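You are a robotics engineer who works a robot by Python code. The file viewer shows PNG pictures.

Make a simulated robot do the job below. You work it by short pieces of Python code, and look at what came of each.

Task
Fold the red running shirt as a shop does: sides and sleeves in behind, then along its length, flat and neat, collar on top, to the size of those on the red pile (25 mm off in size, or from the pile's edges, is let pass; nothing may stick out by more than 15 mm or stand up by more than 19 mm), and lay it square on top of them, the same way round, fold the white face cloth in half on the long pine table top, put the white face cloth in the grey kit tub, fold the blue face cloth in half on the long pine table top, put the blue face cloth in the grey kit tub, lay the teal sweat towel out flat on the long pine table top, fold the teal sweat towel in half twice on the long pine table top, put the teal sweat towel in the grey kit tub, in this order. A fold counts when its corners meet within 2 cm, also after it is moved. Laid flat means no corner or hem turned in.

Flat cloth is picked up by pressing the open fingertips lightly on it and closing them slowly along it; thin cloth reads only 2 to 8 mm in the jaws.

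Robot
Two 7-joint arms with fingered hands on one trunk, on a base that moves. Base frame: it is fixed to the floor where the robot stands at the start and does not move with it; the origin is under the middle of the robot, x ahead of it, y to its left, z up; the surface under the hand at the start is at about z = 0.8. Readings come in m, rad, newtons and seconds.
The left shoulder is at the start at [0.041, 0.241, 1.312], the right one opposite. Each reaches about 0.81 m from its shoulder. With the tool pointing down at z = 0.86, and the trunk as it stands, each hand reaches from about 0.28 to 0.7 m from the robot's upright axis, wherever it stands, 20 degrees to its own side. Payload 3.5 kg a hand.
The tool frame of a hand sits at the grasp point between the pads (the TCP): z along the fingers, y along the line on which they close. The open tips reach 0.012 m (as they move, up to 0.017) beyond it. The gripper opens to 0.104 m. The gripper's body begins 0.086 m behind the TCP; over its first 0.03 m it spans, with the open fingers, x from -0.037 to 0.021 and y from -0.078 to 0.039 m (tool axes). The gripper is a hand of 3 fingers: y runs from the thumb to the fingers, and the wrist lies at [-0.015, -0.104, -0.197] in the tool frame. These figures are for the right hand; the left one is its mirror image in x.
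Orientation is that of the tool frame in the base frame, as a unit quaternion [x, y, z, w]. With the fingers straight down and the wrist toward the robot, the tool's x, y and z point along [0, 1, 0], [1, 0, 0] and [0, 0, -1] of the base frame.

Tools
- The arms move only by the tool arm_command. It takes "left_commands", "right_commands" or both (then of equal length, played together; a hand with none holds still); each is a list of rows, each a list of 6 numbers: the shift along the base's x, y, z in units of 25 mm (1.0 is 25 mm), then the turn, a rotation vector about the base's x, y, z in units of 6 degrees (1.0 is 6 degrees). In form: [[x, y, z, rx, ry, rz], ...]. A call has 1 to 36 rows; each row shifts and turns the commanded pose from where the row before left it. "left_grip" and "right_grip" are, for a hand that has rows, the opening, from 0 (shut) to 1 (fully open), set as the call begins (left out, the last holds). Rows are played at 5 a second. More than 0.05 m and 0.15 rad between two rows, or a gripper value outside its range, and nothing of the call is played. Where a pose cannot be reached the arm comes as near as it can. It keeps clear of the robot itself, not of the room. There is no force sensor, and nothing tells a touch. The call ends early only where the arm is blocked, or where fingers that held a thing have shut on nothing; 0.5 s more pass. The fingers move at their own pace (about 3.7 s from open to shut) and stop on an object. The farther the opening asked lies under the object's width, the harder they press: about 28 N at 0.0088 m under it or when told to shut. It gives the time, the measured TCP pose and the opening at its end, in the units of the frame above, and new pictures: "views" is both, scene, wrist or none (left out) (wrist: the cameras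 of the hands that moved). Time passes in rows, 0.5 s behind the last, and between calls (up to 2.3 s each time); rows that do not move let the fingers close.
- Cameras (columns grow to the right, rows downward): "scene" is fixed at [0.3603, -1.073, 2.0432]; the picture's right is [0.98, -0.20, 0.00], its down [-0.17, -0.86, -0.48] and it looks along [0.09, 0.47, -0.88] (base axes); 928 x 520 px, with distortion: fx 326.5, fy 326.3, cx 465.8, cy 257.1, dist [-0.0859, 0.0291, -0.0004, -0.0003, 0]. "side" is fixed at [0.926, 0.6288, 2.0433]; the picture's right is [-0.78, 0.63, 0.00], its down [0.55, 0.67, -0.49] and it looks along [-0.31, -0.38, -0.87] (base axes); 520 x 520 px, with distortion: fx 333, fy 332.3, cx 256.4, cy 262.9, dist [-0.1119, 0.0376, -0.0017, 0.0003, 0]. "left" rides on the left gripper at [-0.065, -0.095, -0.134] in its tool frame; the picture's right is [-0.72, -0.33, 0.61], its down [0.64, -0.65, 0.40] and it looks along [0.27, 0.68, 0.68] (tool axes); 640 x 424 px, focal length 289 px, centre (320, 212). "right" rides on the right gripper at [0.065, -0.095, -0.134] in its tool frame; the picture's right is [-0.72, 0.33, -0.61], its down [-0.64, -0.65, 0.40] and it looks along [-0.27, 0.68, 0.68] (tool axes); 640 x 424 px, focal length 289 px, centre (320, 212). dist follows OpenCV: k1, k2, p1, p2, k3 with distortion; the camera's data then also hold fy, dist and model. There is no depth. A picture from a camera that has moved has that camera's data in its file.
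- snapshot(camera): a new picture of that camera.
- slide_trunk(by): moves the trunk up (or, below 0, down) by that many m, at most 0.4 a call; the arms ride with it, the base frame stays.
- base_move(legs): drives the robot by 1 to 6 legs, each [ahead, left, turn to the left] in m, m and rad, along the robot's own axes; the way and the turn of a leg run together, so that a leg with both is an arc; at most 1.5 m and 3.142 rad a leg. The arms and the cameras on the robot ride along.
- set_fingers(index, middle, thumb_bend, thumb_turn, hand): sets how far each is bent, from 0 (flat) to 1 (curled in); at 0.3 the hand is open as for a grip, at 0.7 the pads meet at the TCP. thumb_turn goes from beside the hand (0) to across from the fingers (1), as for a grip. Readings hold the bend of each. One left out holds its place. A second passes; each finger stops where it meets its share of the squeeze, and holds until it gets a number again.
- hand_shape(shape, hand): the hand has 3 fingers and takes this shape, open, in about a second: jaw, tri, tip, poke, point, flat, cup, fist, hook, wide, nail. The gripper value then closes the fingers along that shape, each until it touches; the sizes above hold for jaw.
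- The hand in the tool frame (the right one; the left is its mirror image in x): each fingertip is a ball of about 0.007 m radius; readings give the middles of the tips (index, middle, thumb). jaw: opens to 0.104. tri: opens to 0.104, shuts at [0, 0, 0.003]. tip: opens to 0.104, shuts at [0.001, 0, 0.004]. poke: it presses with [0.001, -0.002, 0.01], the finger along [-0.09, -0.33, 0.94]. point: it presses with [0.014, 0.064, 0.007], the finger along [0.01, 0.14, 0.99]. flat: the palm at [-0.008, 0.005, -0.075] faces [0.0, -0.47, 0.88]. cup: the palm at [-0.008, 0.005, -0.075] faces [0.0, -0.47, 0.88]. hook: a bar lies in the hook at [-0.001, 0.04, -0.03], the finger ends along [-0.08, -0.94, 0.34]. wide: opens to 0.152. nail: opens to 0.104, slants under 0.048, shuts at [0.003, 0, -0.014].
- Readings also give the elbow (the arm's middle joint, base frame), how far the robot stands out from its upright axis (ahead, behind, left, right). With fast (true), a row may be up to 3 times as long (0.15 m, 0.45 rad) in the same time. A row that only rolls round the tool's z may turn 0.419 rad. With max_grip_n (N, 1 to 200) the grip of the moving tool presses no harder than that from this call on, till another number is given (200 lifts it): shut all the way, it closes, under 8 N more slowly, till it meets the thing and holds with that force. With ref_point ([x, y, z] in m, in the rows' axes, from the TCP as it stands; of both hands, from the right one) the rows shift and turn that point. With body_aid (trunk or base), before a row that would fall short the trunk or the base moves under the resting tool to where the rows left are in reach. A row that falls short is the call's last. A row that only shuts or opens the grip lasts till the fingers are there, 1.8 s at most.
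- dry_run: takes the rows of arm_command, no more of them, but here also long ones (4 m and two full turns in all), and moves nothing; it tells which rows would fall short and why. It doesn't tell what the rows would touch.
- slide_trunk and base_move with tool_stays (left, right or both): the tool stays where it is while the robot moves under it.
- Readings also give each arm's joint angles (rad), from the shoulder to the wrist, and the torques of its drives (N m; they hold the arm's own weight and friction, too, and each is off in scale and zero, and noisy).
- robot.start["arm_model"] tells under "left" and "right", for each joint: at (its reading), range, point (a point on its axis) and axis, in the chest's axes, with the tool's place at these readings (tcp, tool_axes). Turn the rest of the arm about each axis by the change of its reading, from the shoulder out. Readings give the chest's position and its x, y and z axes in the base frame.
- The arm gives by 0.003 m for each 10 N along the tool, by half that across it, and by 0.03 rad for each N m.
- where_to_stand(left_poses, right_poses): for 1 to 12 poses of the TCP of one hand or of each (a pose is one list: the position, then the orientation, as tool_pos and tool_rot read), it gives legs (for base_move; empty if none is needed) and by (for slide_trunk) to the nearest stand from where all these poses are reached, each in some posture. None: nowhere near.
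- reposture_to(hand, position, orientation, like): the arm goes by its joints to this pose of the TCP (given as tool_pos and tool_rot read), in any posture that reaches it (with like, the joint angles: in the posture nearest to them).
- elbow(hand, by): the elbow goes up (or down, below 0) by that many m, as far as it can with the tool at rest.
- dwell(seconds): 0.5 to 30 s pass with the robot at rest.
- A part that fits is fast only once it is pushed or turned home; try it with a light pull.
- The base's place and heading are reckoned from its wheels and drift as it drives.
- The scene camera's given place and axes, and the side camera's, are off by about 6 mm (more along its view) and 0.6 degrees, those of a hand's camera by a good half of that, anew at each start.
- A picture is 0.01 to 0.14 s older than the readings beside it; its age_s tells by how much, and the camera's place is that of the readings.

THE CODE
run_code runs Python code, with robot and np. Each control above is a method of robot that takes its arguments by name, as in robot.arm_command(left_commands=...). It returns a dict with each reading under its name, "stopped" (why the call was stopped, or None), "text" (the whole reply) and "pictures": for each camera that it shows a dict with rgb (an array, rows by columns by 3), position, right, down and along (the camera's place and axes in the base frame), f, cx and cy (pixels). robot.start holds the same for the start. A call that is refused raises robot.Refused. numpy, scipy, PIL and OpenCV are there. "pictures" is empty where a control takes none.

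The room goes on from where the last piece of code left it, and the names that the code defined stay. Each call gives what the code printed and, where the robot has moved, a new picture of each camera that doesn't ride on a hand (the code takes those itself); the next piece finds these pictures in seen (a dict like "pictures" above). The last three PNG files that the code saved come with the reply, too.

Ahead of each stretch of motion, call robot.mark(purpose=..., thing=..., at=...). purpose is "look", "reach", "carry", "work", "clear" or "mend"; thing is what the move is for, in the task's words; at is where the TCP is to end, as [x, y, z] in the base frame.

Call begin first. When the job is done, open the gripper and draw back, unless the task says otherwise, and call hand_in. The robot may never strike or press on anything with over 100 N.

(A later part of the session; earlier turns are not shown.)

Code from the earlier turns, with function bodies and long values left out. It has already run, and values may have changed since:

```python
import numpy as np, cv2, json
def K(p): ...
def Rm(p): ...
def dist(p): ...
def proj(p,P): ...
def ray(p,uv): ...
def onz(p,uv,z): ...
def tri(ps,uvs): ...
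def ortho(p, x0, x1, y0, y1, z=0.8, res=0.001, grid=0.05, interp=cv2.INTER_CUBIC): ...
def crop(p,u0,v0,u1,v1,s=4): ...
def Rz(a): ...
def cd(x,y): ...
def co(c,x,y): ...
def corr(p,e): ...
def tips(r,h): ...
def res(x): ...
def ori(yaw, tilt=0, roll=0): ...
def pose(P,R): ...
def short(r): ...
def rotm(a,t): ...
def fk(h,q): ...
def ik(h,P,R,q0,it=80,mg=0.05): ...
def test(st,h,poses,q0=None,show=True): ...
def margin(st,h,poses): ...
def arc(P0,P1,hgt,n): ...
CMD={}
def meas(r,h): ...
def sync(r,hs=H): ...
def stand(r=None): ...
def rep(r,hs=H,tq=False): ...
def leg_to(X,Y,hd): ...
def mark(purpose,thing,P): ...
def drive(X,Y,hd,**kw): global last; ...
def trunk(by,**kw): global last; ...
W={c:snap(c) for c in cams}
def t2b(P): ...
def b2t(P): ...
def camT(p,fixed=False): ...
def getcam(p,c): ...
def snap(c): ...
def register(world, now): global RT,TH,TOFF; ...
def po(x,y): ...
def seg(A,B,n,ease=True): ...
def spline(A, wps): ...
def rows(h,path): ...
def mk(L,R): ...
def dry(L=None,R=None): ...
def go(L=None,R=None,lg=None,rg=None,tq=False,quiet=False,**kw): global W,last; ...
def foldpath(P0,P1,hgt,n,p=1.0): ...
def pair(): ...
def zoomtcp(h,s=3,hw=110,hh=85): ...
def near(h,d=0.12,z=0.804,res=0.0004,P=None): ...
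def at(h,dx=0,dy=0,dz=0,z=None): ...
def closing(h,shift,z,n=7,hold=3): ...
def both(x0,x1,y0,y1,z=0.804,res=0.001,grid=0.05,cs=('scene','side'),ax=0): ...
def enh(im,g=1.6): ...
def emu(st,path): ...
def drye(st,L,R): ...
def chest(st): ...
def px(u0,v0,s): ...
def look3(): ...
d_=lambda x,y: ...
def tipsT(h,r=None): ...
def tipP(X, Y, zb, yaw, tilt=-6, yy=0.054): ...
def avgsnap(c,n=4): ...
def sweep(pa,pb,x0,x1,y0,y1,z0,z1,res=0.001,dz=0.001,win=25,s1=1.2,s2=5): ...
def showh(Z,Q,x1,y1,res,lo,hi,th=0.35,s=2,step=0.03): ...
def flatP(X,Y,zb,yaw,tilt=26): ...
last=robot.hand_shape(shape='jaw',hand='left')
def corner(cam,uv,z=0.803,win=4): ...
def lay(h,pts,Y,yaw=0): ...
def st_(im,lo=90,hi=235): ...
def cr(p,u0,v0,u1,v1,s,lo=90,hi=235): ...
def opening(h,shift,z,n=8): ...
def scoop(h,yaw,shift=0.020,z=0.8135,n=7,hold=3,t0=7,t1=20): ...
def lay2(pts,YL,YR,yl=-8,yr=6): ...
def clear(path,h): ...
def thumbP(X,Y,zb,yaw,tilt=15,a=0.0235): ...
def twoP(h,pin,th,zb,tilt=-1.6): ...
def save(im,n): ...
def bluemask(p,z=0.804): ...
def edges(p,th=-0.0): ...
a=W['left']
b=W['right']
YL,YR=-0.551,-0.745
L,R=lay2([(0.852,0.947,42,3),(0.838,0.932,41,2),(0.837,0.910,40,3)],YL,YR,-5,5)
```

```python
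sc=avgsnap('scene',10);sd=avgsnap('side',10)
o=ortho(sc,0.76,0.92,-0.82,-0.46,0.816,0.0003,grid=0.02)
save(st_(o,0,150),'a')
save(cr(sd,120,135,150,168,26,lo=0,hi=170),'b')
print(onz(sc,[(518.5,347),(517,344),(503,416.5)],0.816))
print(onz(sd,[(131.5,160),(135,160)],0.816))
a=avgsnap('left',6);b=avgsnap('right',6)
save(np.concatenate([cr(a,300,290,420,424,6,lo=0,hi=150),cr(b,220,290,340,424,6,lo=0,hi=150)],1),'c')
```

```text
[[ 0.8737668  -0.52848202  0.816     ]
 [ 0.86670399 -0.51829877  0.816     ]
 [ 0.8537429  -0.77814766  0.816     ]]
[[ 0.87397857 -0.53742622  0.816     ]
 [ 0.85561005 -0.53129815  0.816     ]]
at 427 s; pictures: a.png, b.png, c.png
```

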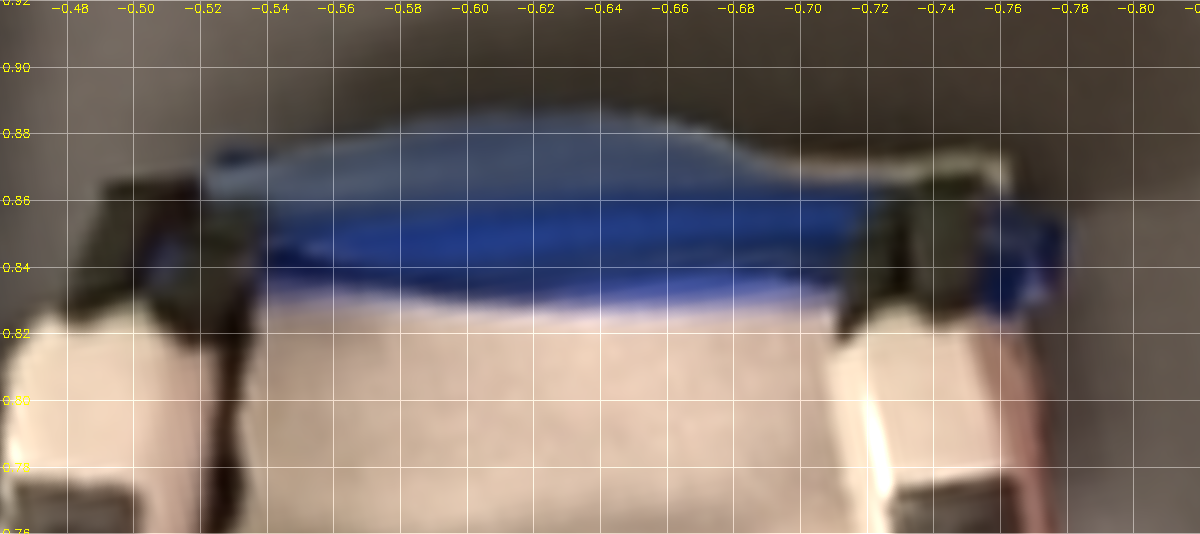

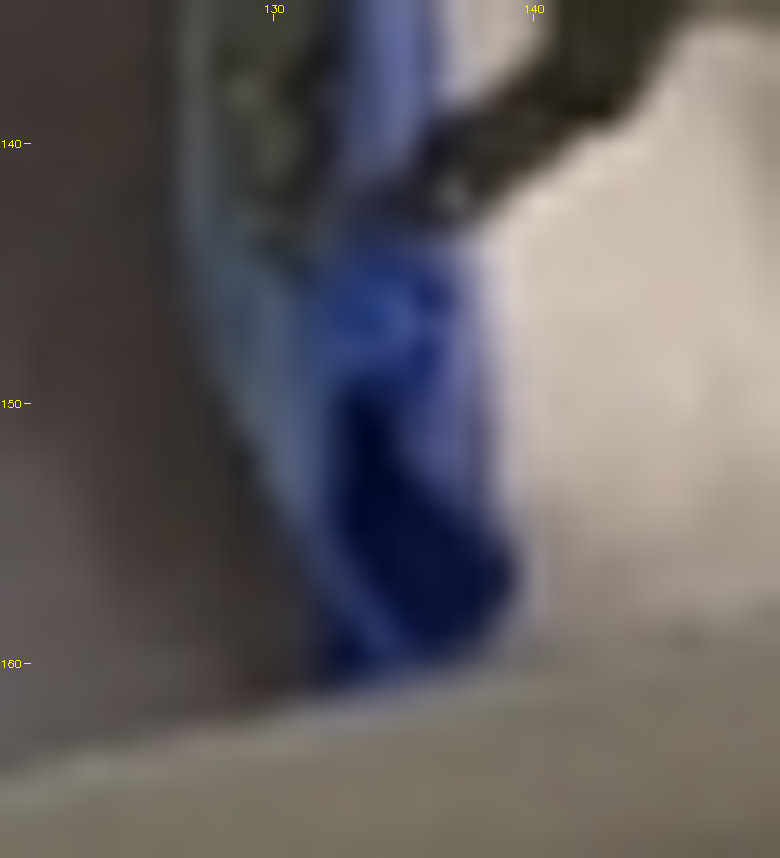

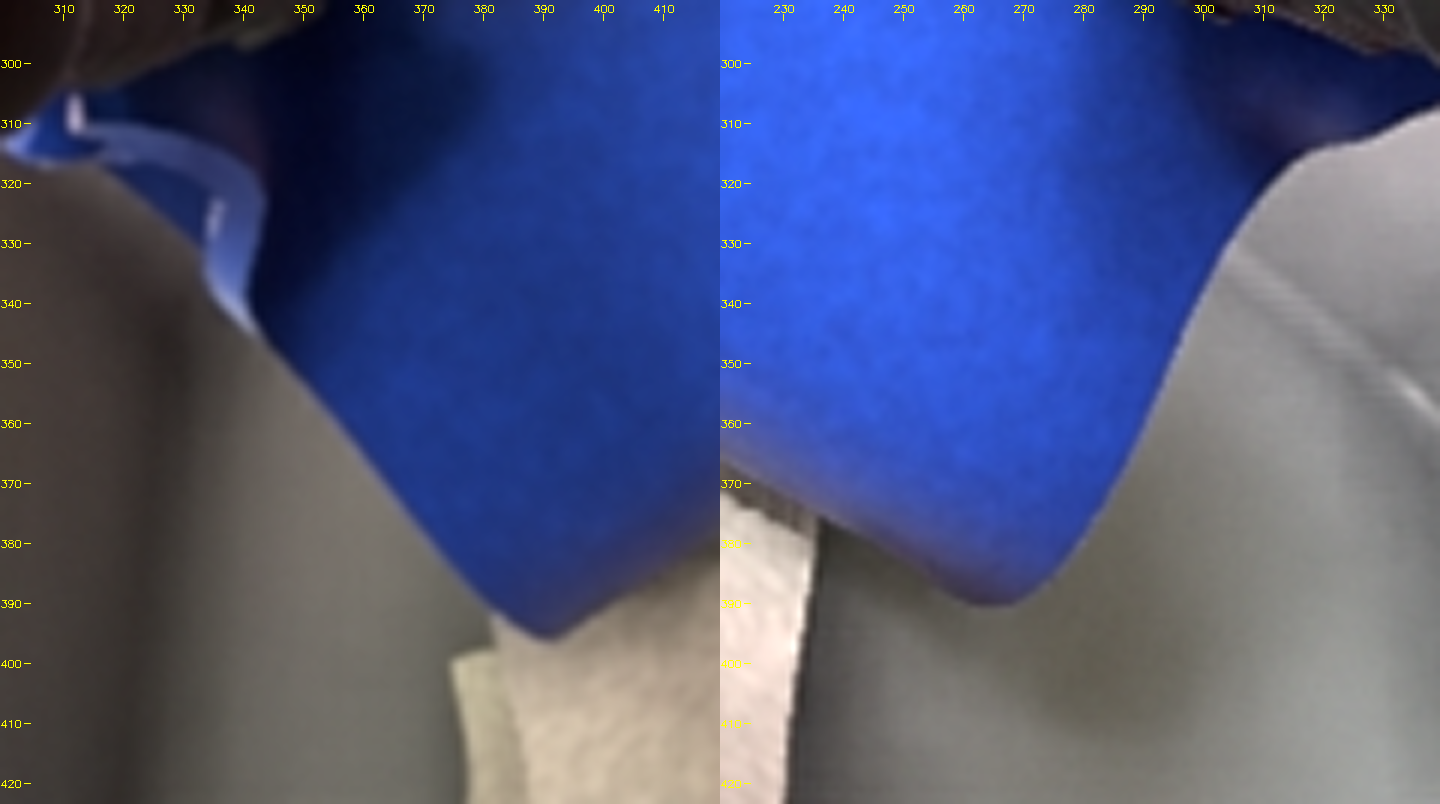

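```python
L=spline(CMD['left'],[(np.array([0.857,-0.552,0.914]),ori(-8,43),3),(np.array([0.848,-0.552,0.900]),ori(-9,40),3),(np.array([0.828,-0.552,0.873]),ori(-10,33),3)])
R=spline(CMD['right'],[(np.array([0.840,-0.745,0.911]),ori(2,40),3),(np.array([0.829,-0.745,0.897]),ori(1,38),3),(np.array([0.807,-0.745,0.870]),ori(0,31),3)])
print(clear(L,'left'),clear(R,'right'))
mark('carry','blue face cloth',R[-1][0])
go(L,R,views='wrist')
for c in ('left','right','side','scene'): W[c]=avgsnap(c,6)
save(np.concatenate([W['left']['rgb'],W['right']['rgb']],1),'a')
save(st_(ortho(W['scene'],0.74,0.92,-0.82,-0.46,0.816,0.0003,grid=0.02),0,150),'b')
save(cr(W['side'],120,125,160,168,20,lo=0,hi=170),'c')
```

```text
0.03199739563254734 0.03524044590774042
t 429.6 stopped None stand [ 0.041 -0.641 -0.806 -0.186]
  left [ 0.8279 -0.5513  0.8735] d(mm) [-0.1  0.7  0.5] drot [-0.3  0.1 -0. ] w 0.0 tipz [0.8653 0.8632 0.8569] q [ 1.43  0.3  -1.42  1.02  0.15 -0.57  1.26]
  right [ 0.8065 -0.7448  0.8701] d(mm) [-0.5  0.2  0.1] drot [-0.2 -0.2  0. ] w 0.0 tipz [0.8621 0.8607 0.8542] q [ 1.27  0.24 -1.14  1.12 -0.   -0.84  1.15]
at 430 s; pictures: scene, side, a.png, b.png, c.png
```

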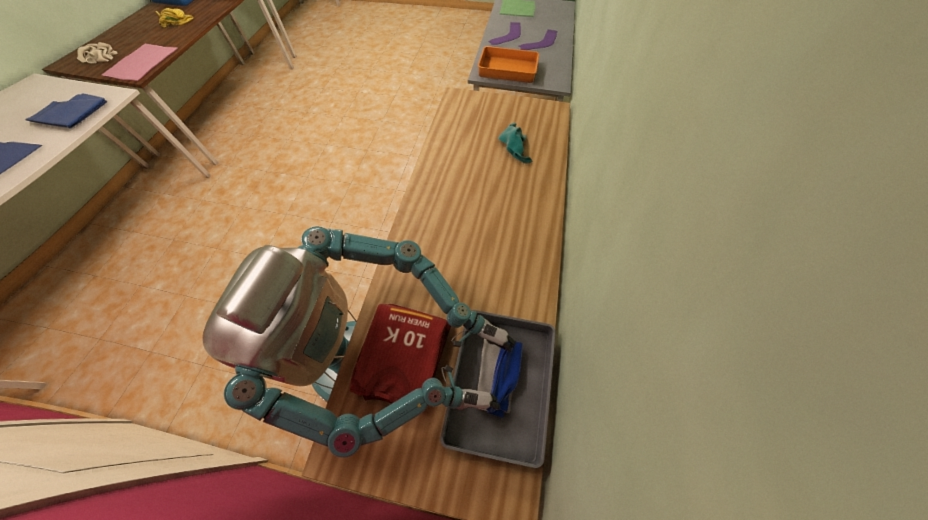

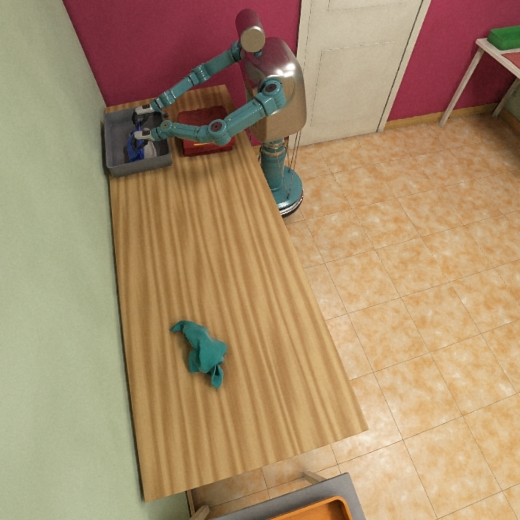

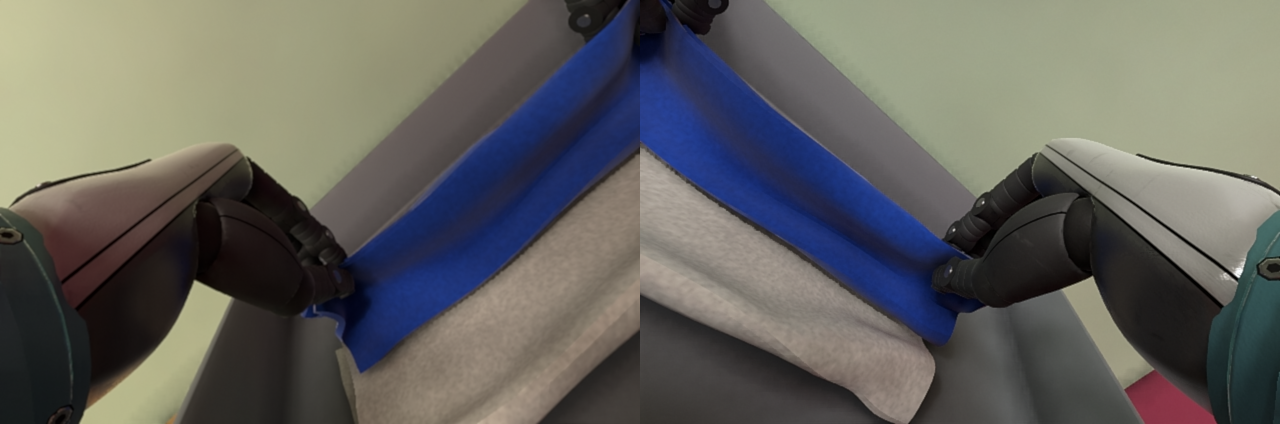

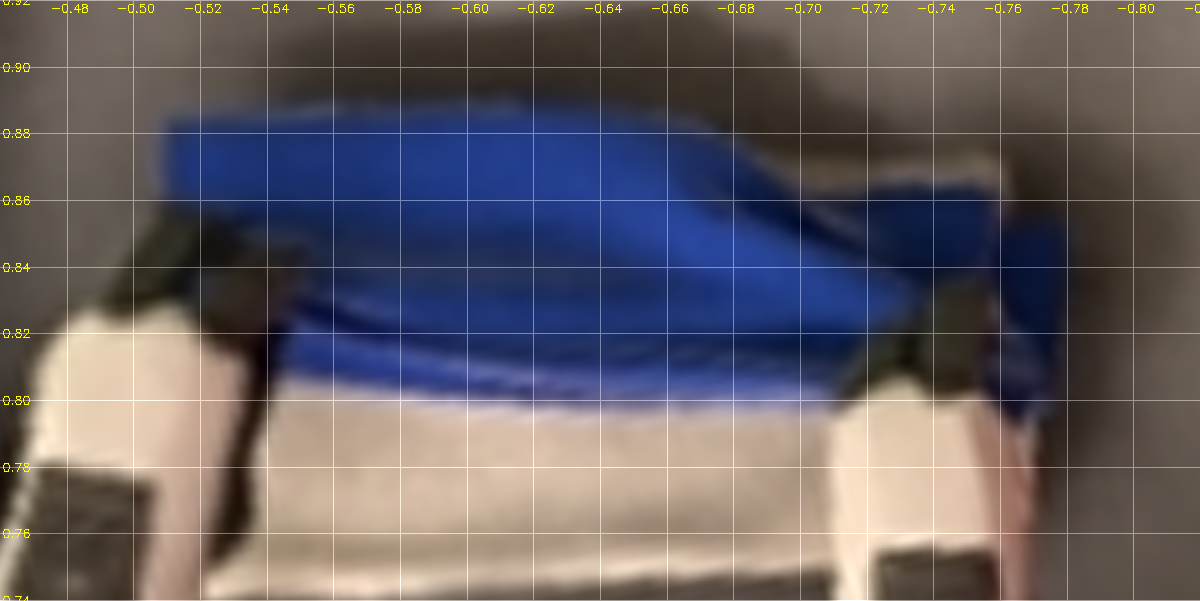

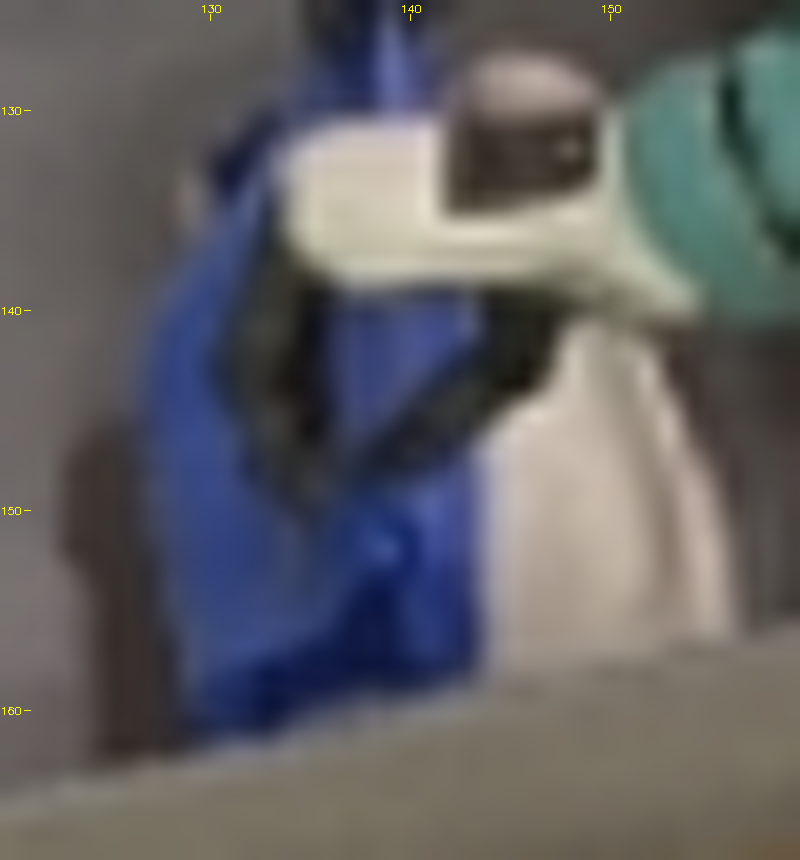

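```python
sc=avgsnap('scene',16)
o=ortho(sc,0.76,0.92,-0.82,-0.62,0.816,0.0002,grid=0)
save(np.concatenate([st_(o,0,90)],1),'a')
save(cr(sc,488,370,524,424,18,lo=0,hi=100),'b')
b=avgsnap('right',6)
save(cr(b,220,230,360,370,7,lo=0,hi=130),'c')
```

```text
at 430 s; pictures: a.png, b.png, c.png
```

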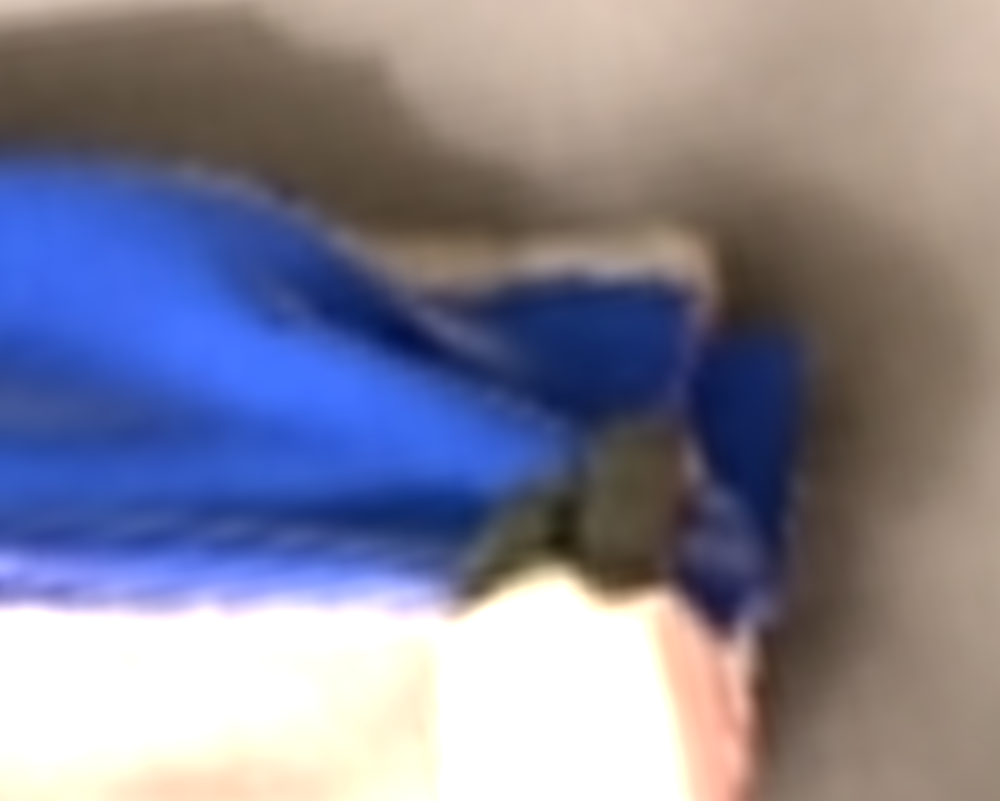

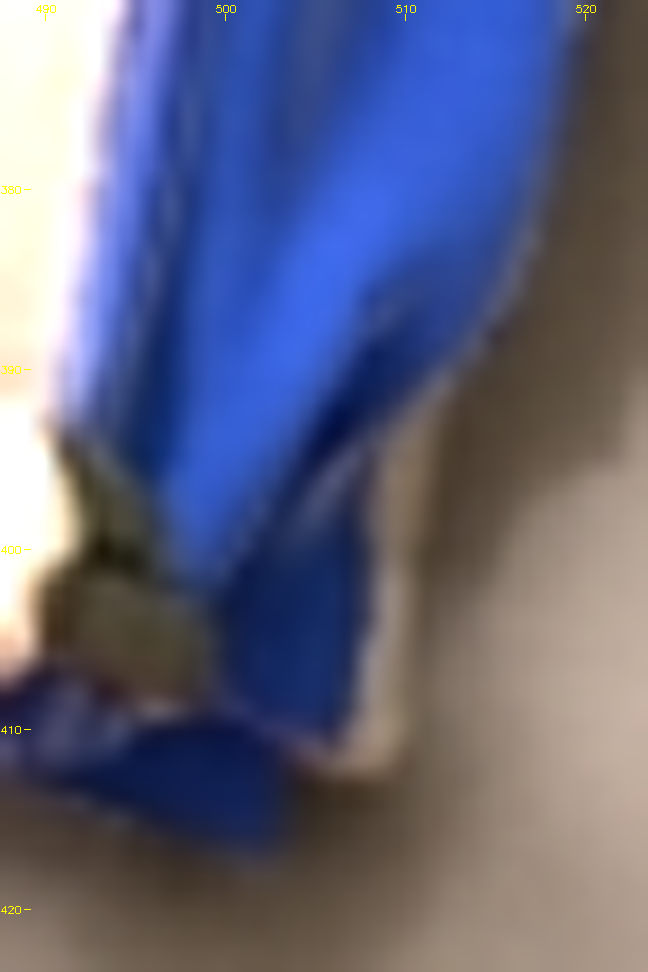

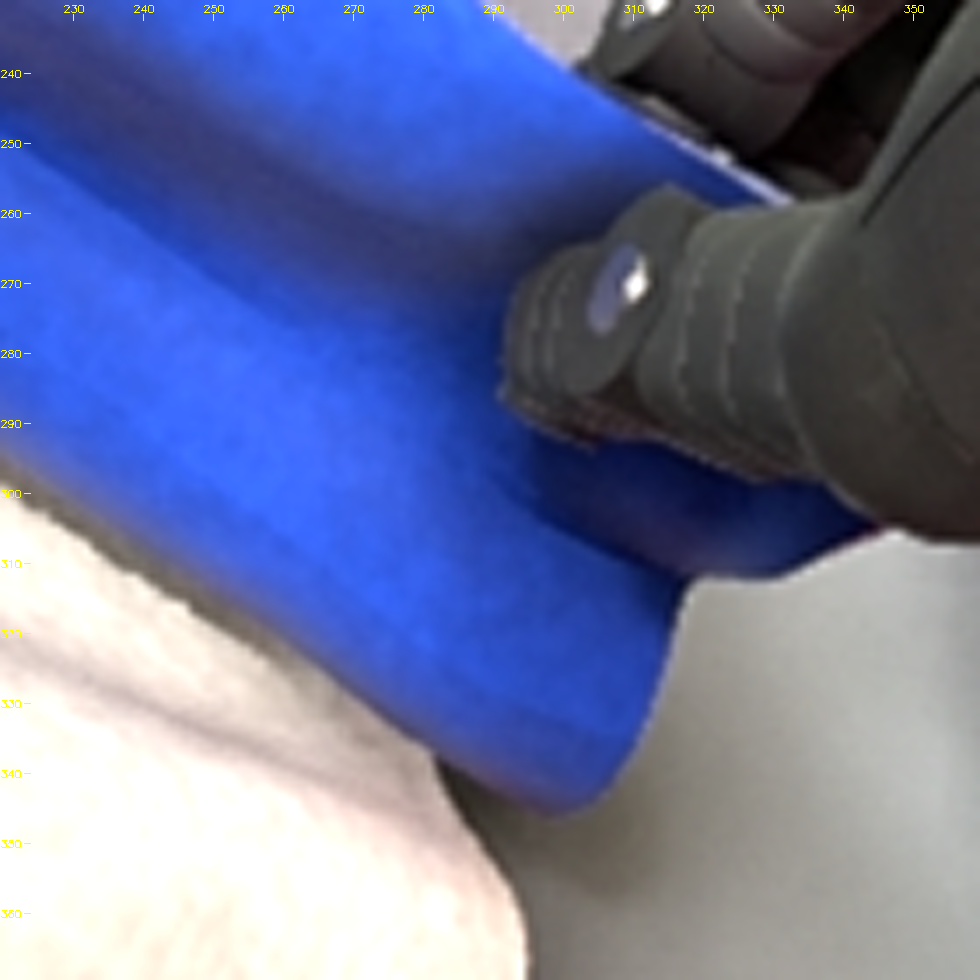

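```python
L=spline(CMD['left'],[(np.array([0.810,-0.559,0.860]),ori(-10,28),3),(np.array([0.790,-0.560,0.834]),ori(-10,19),4)])
R=spline(CMD['right'],[(np.array([0.785,-0.754,0.859]),ori(-1,26),3),(np.array([0.765,-0.754,0.833]),ori(-1,17),4)])
print(clear(L,'left'),clear(R,'right'))
mark('carry','blue face cloth',R[-1][0])
go(L,R,views='wrist')
for c in ('left','right','side','scene'): W[c]=avgsnap(c,8)
save(np.concatenate([W['left']['rgb'],W['right']['rgb']],1),'a')
save(st_(ortho(W['scene'],0.72,0.92,-0.82,-0.46,0.818,0.0003,grid=0.02),0,130),'b')
save(cr(W['side'],120,125,165,168,20,lo=0,hi=170),'c')
```

```text
0.031394348319511794 0.020571941939788178
t 431.5 stopped None stand [ 0.041 -0.641 -0.806 -0.186]
  left [ 0.7896 -0.5606  0.836 ] d(mm) [-0.4 -0.6  2. ] drot [ 0.1 -0.1 -0.2] w 0.0 tipz [0.8264 0.8254 0.8214] q [ 1.47  0.3  -1.49  1.06  0.52 -0.71  1.04]
  right [ 0.7649 -0.754   0.8338] d(mm) [-0.1  0.   0.8] drot [ 0.  -0.4  0. ] w 0.0 tipz [0.8239 0.8229 0.8195] q [ 1.26  0.28 -1.12  1.2   0.26 -1.01  1.  ]
at 431 s; pictures: scene, side, a.png, b.png, c.png
```

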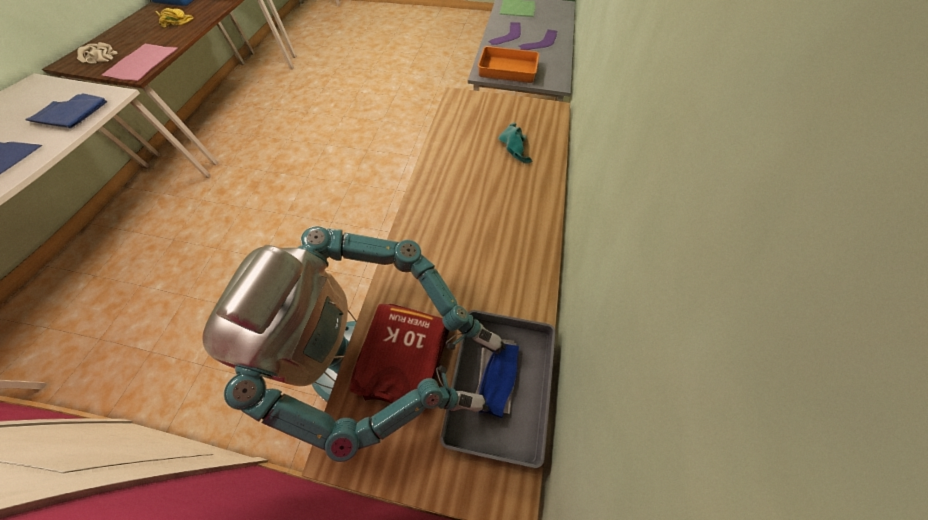

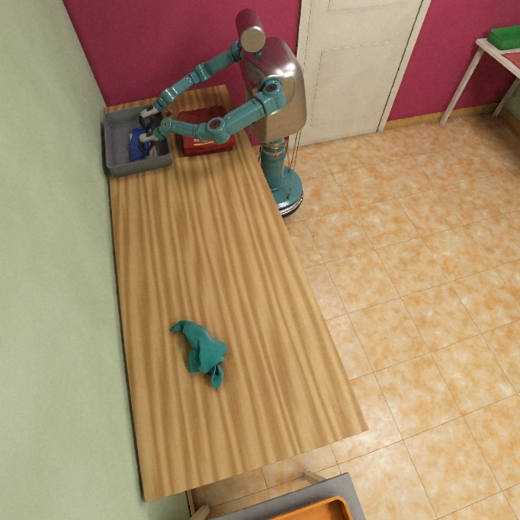

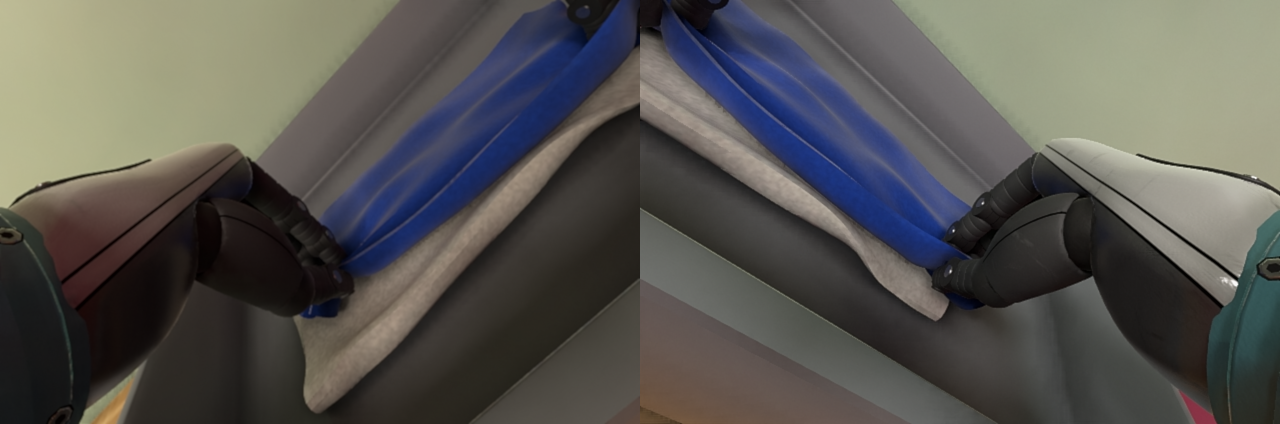

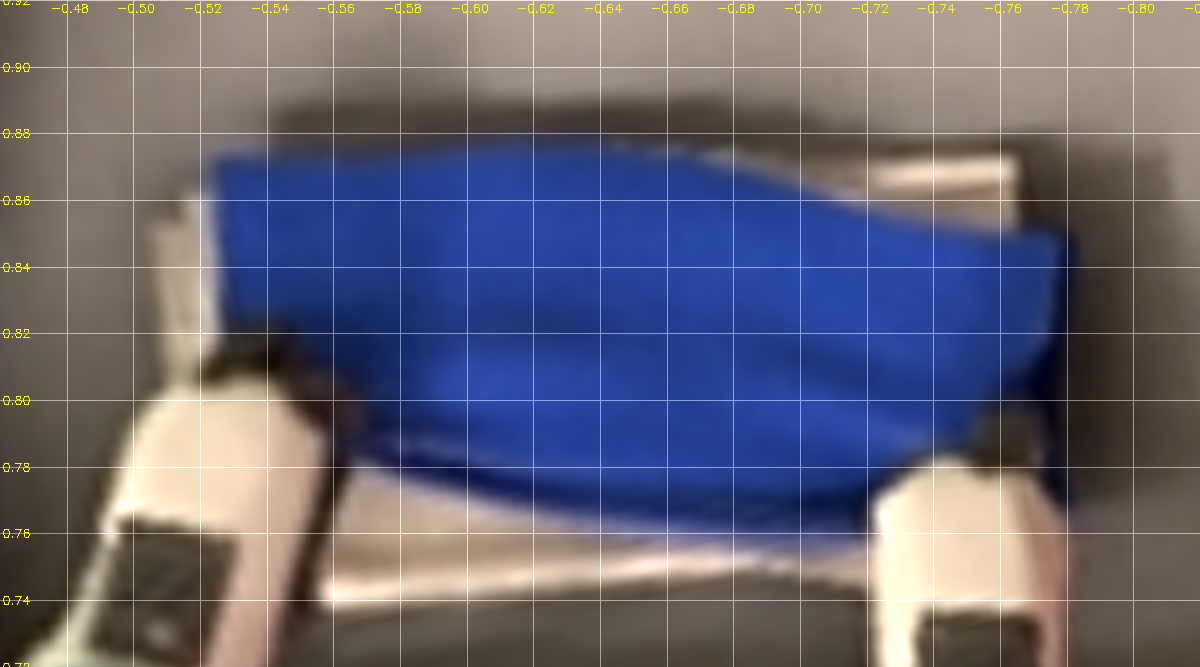

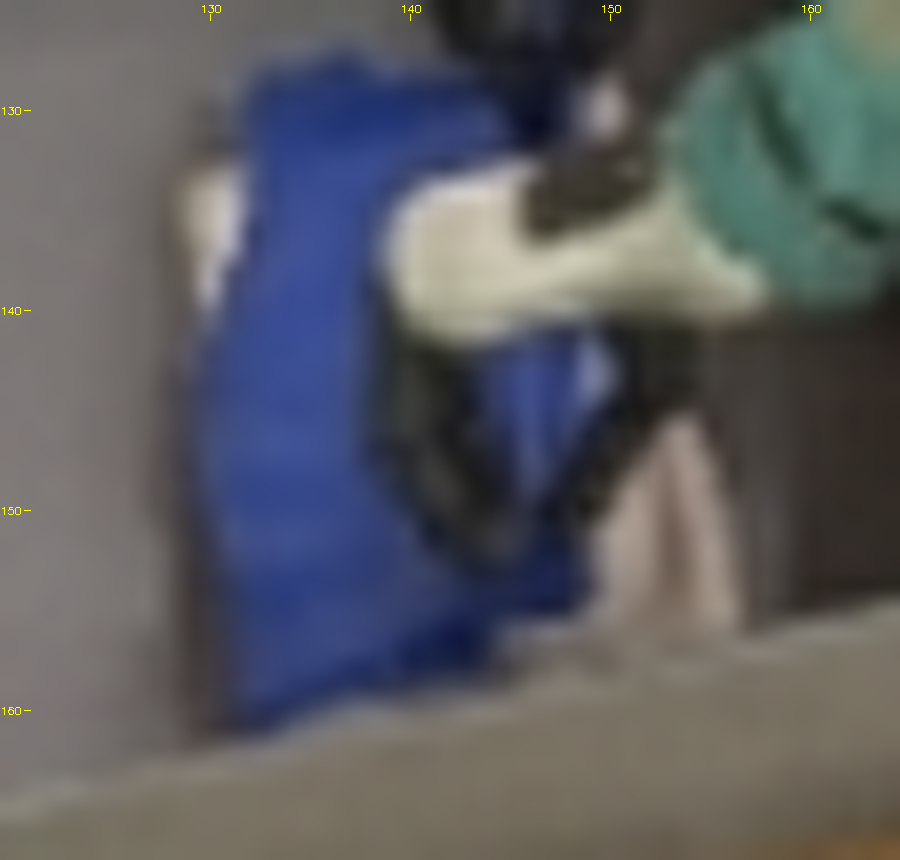

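```python
L=spline(CMD['left'],[(np.array([0.788,-0.560,0.840]),ori(-10,17),2),(np.array([0.777,-0.558,0.853]),ori(-10,14),4),(np.array([0.775,-0.556,0.915]),ori(-8,12),4)])
R=spline(CMD['right'],[(np.array([0.763,-0.754,0.839]),ori(-1,15),2),(np.array([0.753,-0.754,0.853]),ori(-1,12),4),(np.array([0.755,-0.754,0.915]),ori(0,12),4)])
print(clear(L,'left'),clear(R,'right'))
r=dry(L,R)
assert 'fall short' not in r['text'] and min(clear(L,'left'),clear(R,'right'))>0.018
mark('clear','blue face cloth',R[-1][0])
go(L,R,lg=0.3,rg=0.3,views='wrist')
for c in ('left','right','side','scene'): W[c]=avgsnap(c,8)
save(np.concatenate([W['left']['rgb'],W['right']['rgb']],1),'a')
save(st_(ortho(W['scene'],0.72,0.92,-0.82,-0.46,0.818,0.0003,grid=0.02),0,130),'b')
save(np.concatenate([st_(ortho(W[c],0.72,0.91,-0.81,-0.48,0.818,0.00036,grid=0.02),0,170) for c in ('left','right')],1),'c')
```

```text
0.036710578367222635 0.02346765162421756
every row is in reach
left fingertips at the last pose, as now bent (base frame): [[0.517, -0.812, 0.912], [0.524, -0.796, 0.912], [0.505, -0.799, 0.91]]
right fingertips at the last pose, as now bent (base frame): [[0.433, -0.977, 0.911], [0.424, -0.993, 0.911], [0.416, -0.978, 0.909]]
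t 434.5 stopped None stand [ 0.041 -0.641 -0.806 -0.186]
  left [ 0.7749 -0.5561  0.9151] d(mm) [-0.1 -0.1  0.1] drot [-0.3  0.   0.2] w 0.032 tipz [0.9095 0.9094 0.9006] q [ 1.64  0.33 -1.46  1.15  0.8  -0.96  0.9 ]
  right [ 0.755  -0.7546  0.9149] d(mm) [-0.  -0.6 -0.1] drot [-0.  -0.  -0.2] w 0.0317 tipz [0.9088 0.9088 0.8998] q [ 1.41  0.3  -1.08  1.28  0.49 -1.23  0.86]
at 435 s; pictures: scene, side, a.png, b.png, c.png
```

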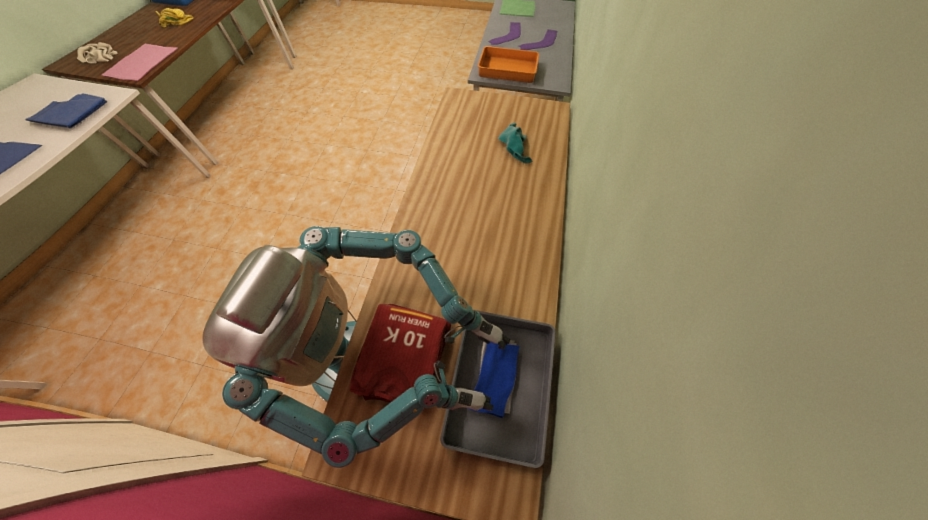

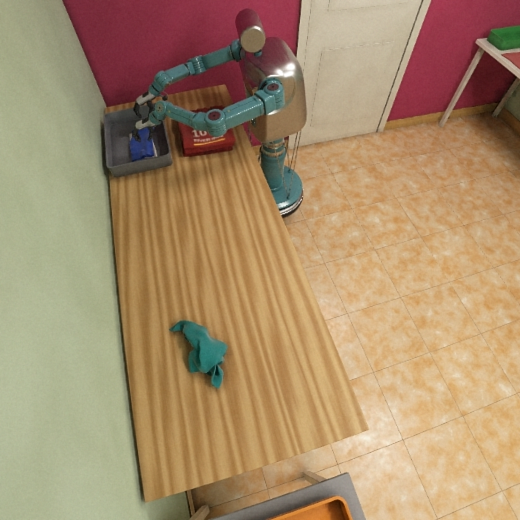

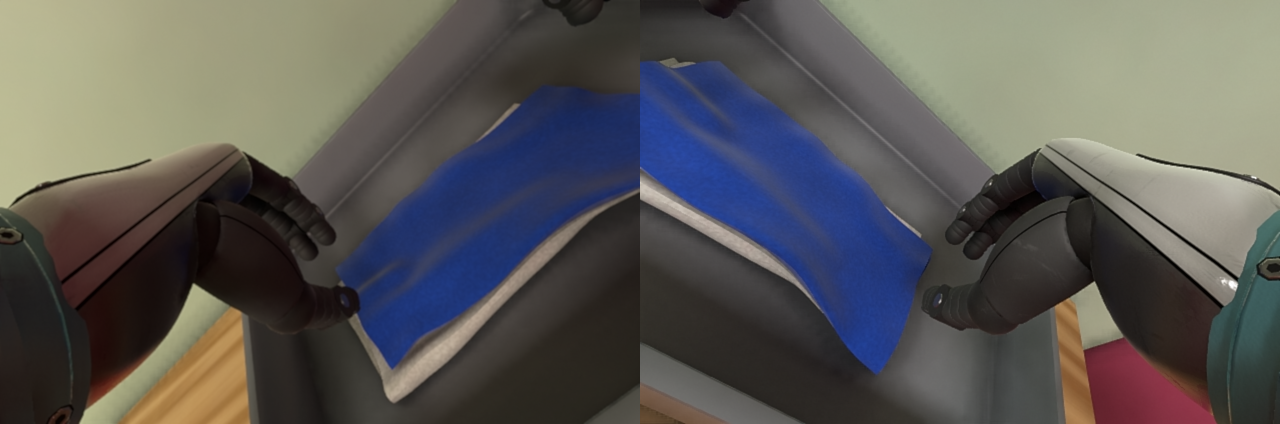

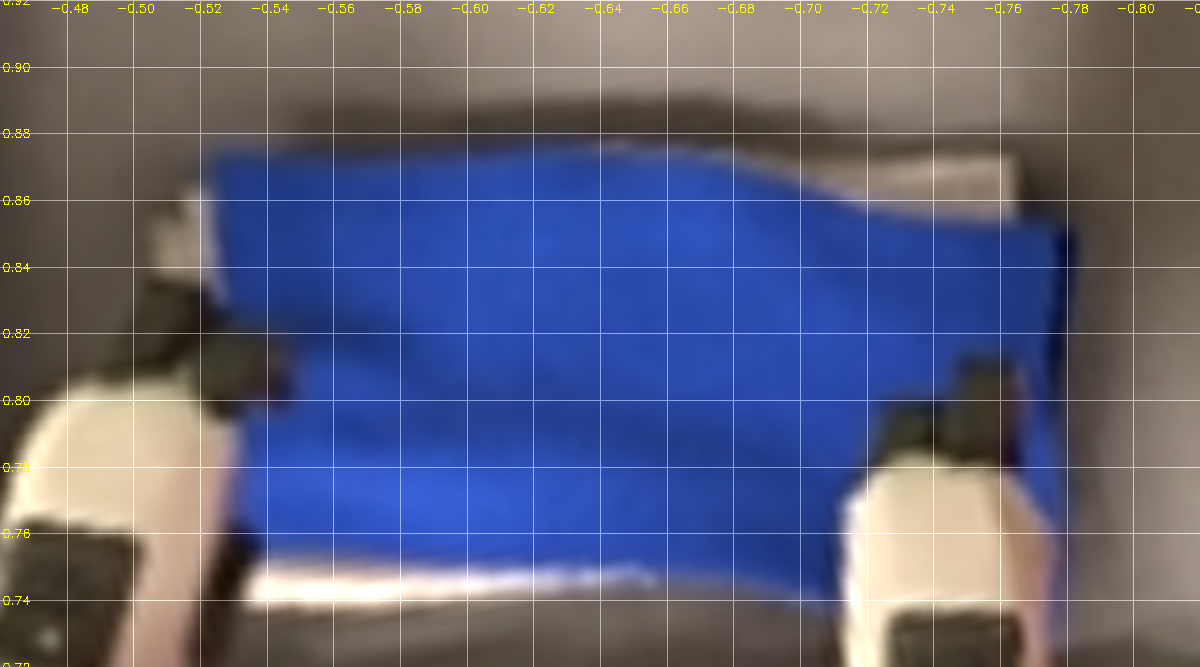

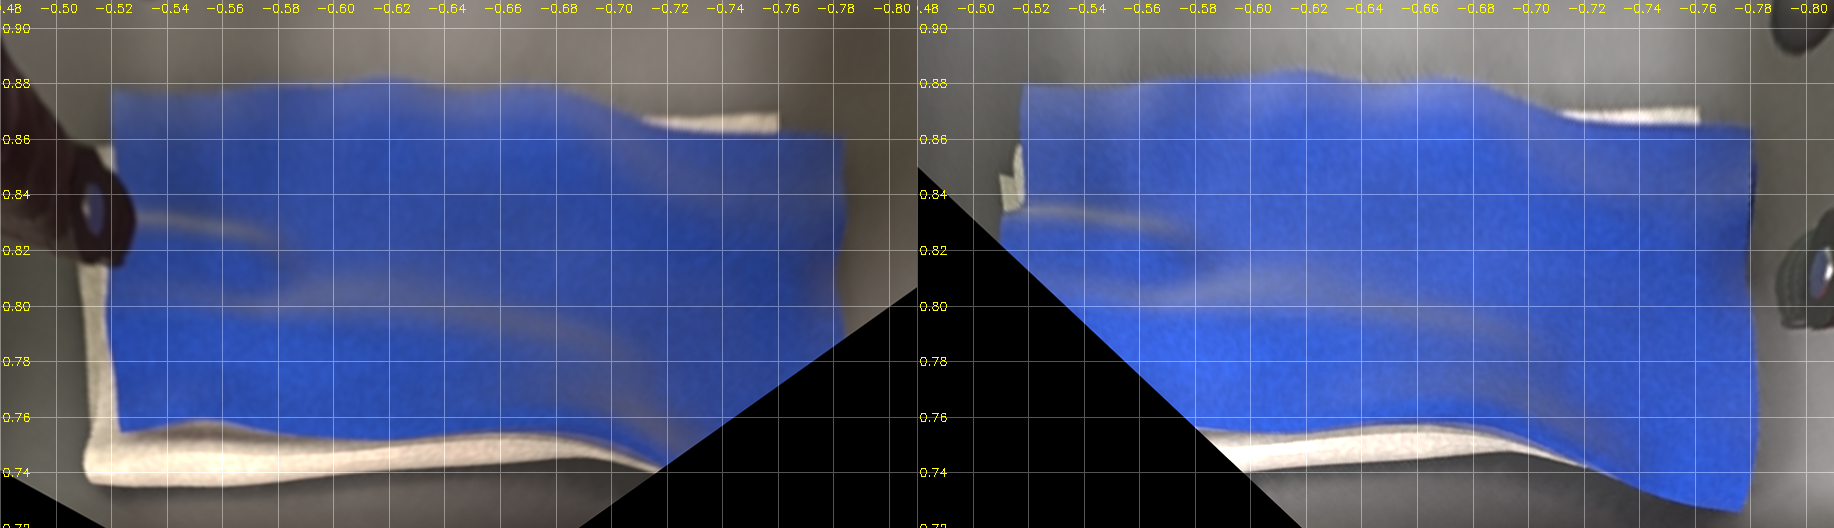

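```python
sd=avgsnap('side',24)
save(cr(sd,124,142,160,168,30,lo=0,hi=140),'a')
print(proj(sd,[(0.875,-0.521,0.821),(0.874,-0.525,0.817),(0.863,-0.539,0.817),(0.755,-0.522,0.82)]))
a=avgsnap('left',8);b=avgsnap('right',8)
save(np.concatenate([cr(a,320,240,400,320,9,lo=0,hi=130),cr(b,20,40,100,120,9,lo=0,hi=150)],1),'b')
save(st_(ortho(sd,0.55,0.90,0.36,0.78,0.82,0.0004,grid=0.05),0,200),'c')
```

```text
[[131.29020234 161.40309187]
 [131.64938174 161.42232671]
 [133.4723215  159.21593517]
 [153.63127036 156.45451648]]
at 435 s; pictures: a.png, b.png, c.png
```

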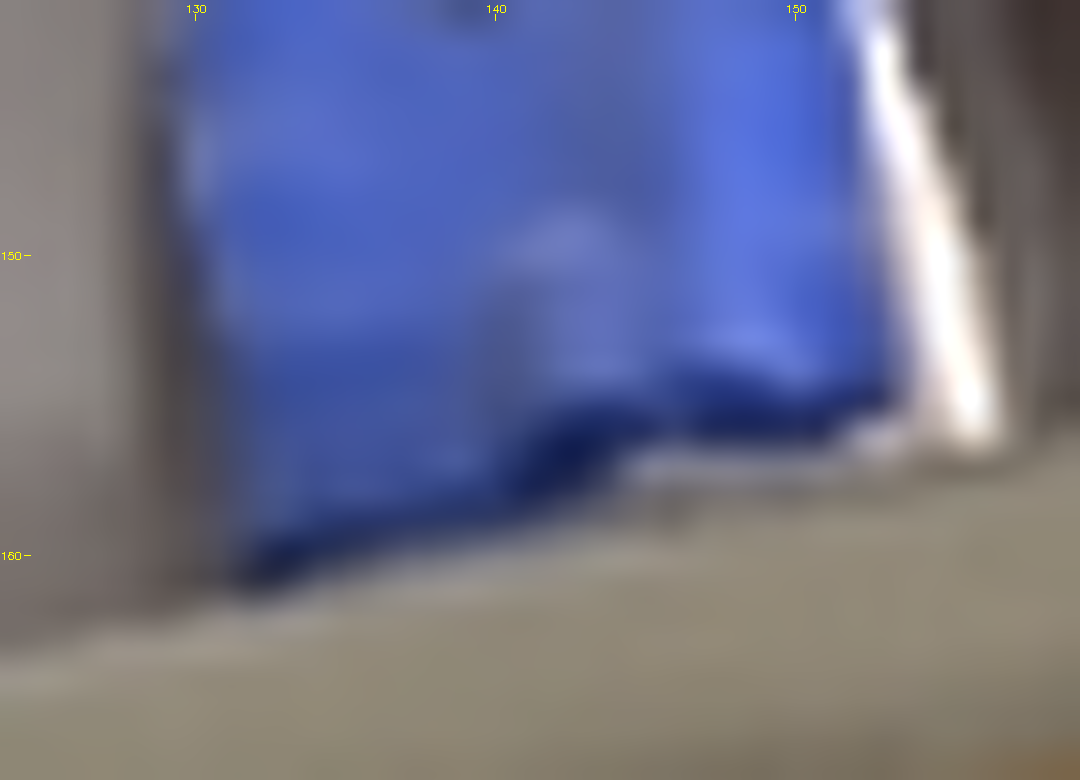

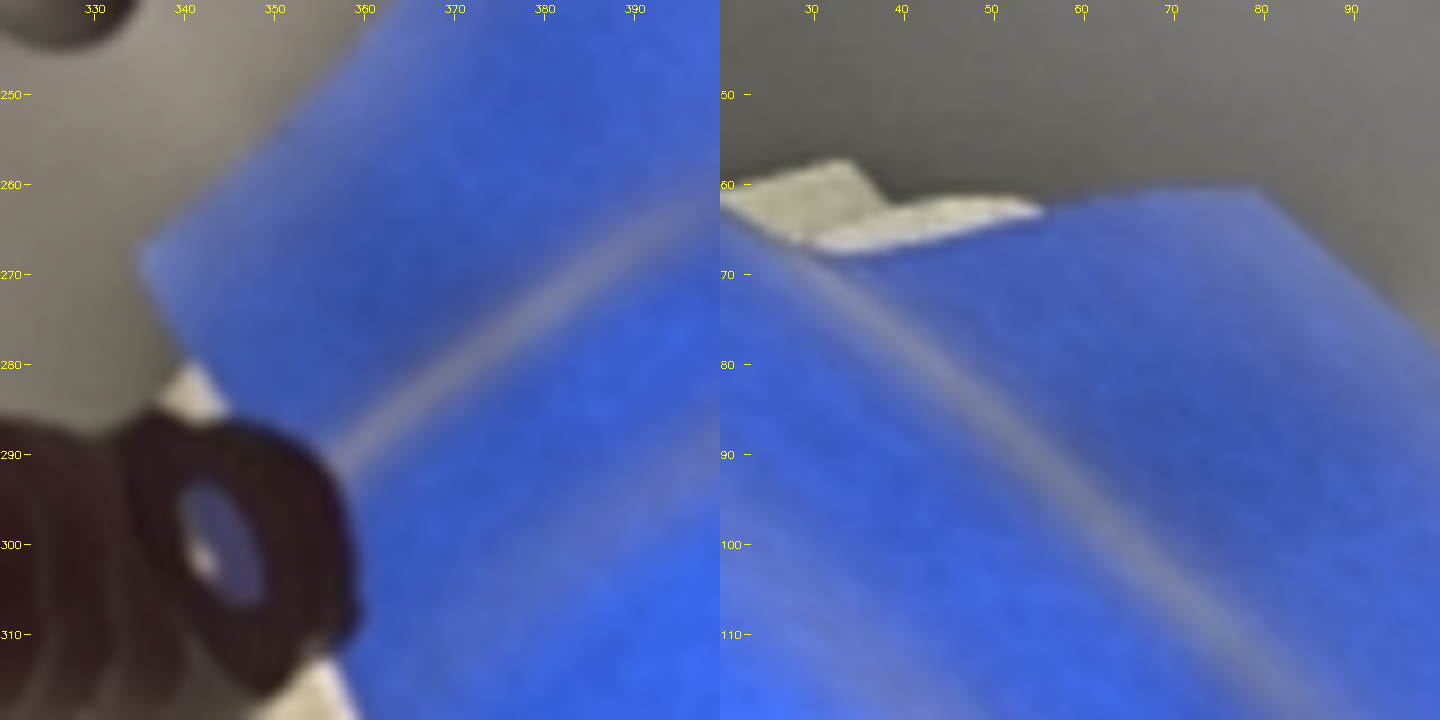

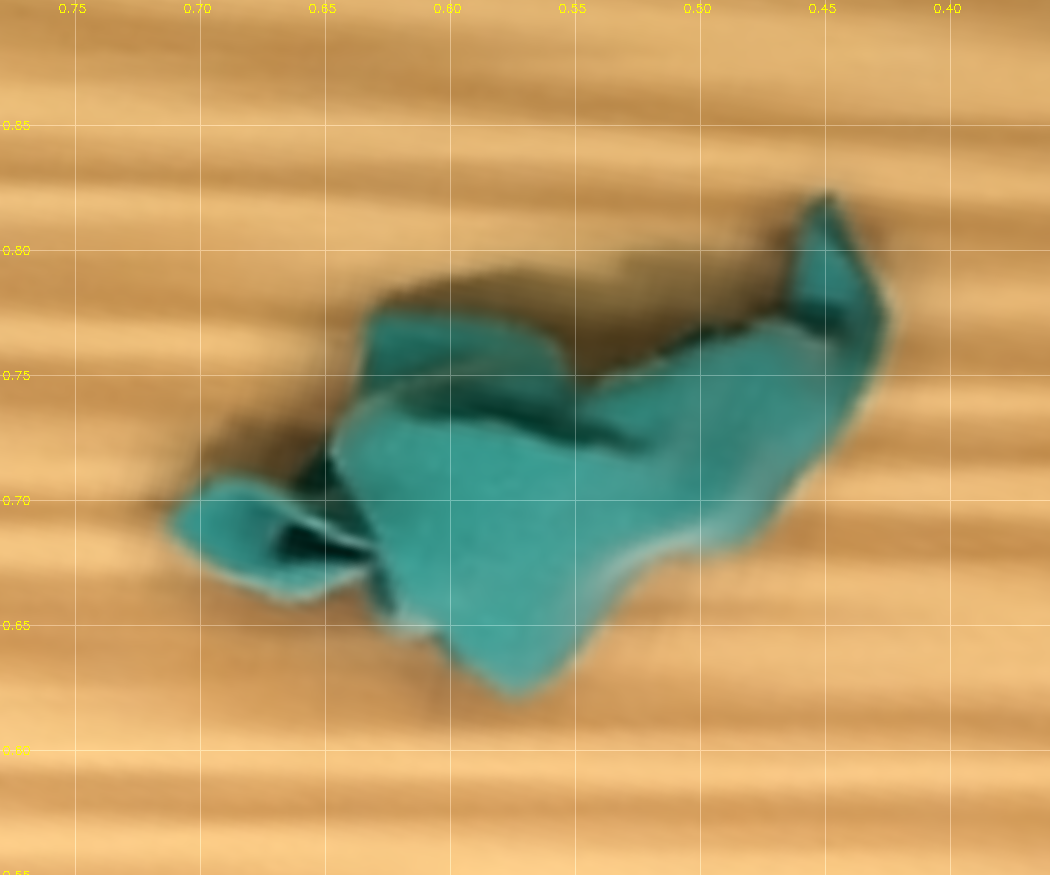

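```python
ST=(0.03,0.60,0)
rl,rr_=emu(ST,[(np.array([0.645,0.735,0.96]),ori(-3,4)),(np.array([0.665,0.465,0.96]),ori(3,4))])
L=spline(CMD['left'],[(np.array([0.745,-0.545,0.95]),ori(-6,10),3),(rl[0],rl[1],5)])
R=spline(CMD['right'],[(np.array([0.735,-0.76,0.95]),ori(1,10),3),(rr_[0],rr_[1],5)])
print(clear(L,'left'),clear(R,'right'))
r=dry(L,R)
assert 'fall short' not in r['text']
mark('clear','blue face cloth',R[-1][0])
go(L,R,lg=0.36,rg=0.36,views='wrist')
W['scene']=avgsnap('scene',6)
tubref=W['scene']
mark('reach','teal sweat towel',(0.665,0.465,0.96))
drive(*ST)
for c in ('left','right','side','scene'): W[c]=avgsnap(c,5)
save(cv2.resize(W['left']['rgb'],None,fx=2,fy=2,interpolation=cv2.INTER_CUBIC),'a')
save(cv2.resize(W['right']['rgb'],None,fx=2,fy=2,interpolation=cv2.INTER_CUBIC),'b')
save(np.concatenate([ortho(W[c],0.55,0.90,0.36,0.78,0.81,0.0005,grid=0.05) for c in ('left','right')],1),'c')
```

```text
0.09528235636667007 0.08327635639153172
every row is in reach
left fingertips at the last pose, as now bent (base frame): [[0.441, -0.738, 0.958], [0.448, -0.723, 0.958], [0.401, -0.712, 0.956]]
right fingertips at the last pose, as now bent (base frame): [[0.361, -0.982, 0.958], [0.355, -0.998, 0.958], [0.315, -0.972, 0.955]]
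t 436.8 stopped None stand [ 0.041 -0.641 -0.806 -0.186]
  left [ 0.6579 -0.5144  0.9604] d(mm) [-0.3  0.7  0.4] drot [ 0.2 -0.  -0.1] w 0.0369 tipz [0.9515 0.9514 0.9477] q [ 1.72  0.61 -1.42  1.74  0.92 -1.35  1.09]
  right [ 0.6747 -0.7862  0.9603] d(mm) [ 0.4 -0.8  0.3] drot [-0.2 -0.1 -0.1] w 0.0367 tipz [0.9508 0.9516 0.9483] q [ 1.42  0.48 -0.98  1.64  0.7  -1.54  0.83]
t 443.1 stopped None stand [ 0.028  0.606 -0.691 -0.186]
  left [0.6472 0.7331 0.9606] d(mm) [0. 0. 0.] drot [0. 0. 0.] w 0.0369 tipz [0.9517 0.9517 0.9479] q [ 1.72  0.61 -1.42  1.74  0.92 -1.35  1.09]
  right [0.6647 0.4616 0.9605] d(mm) [0. 0. 0.] drot [0. 0. 0.] w 0.0367 tipz [0.951  0.9517 0.9485] q [ 1.42  0.48 -0.98  1.64  0.7  -1.54  0.83]
at 443 s; pictures: scene, side, a.png, b.png, c.png
```

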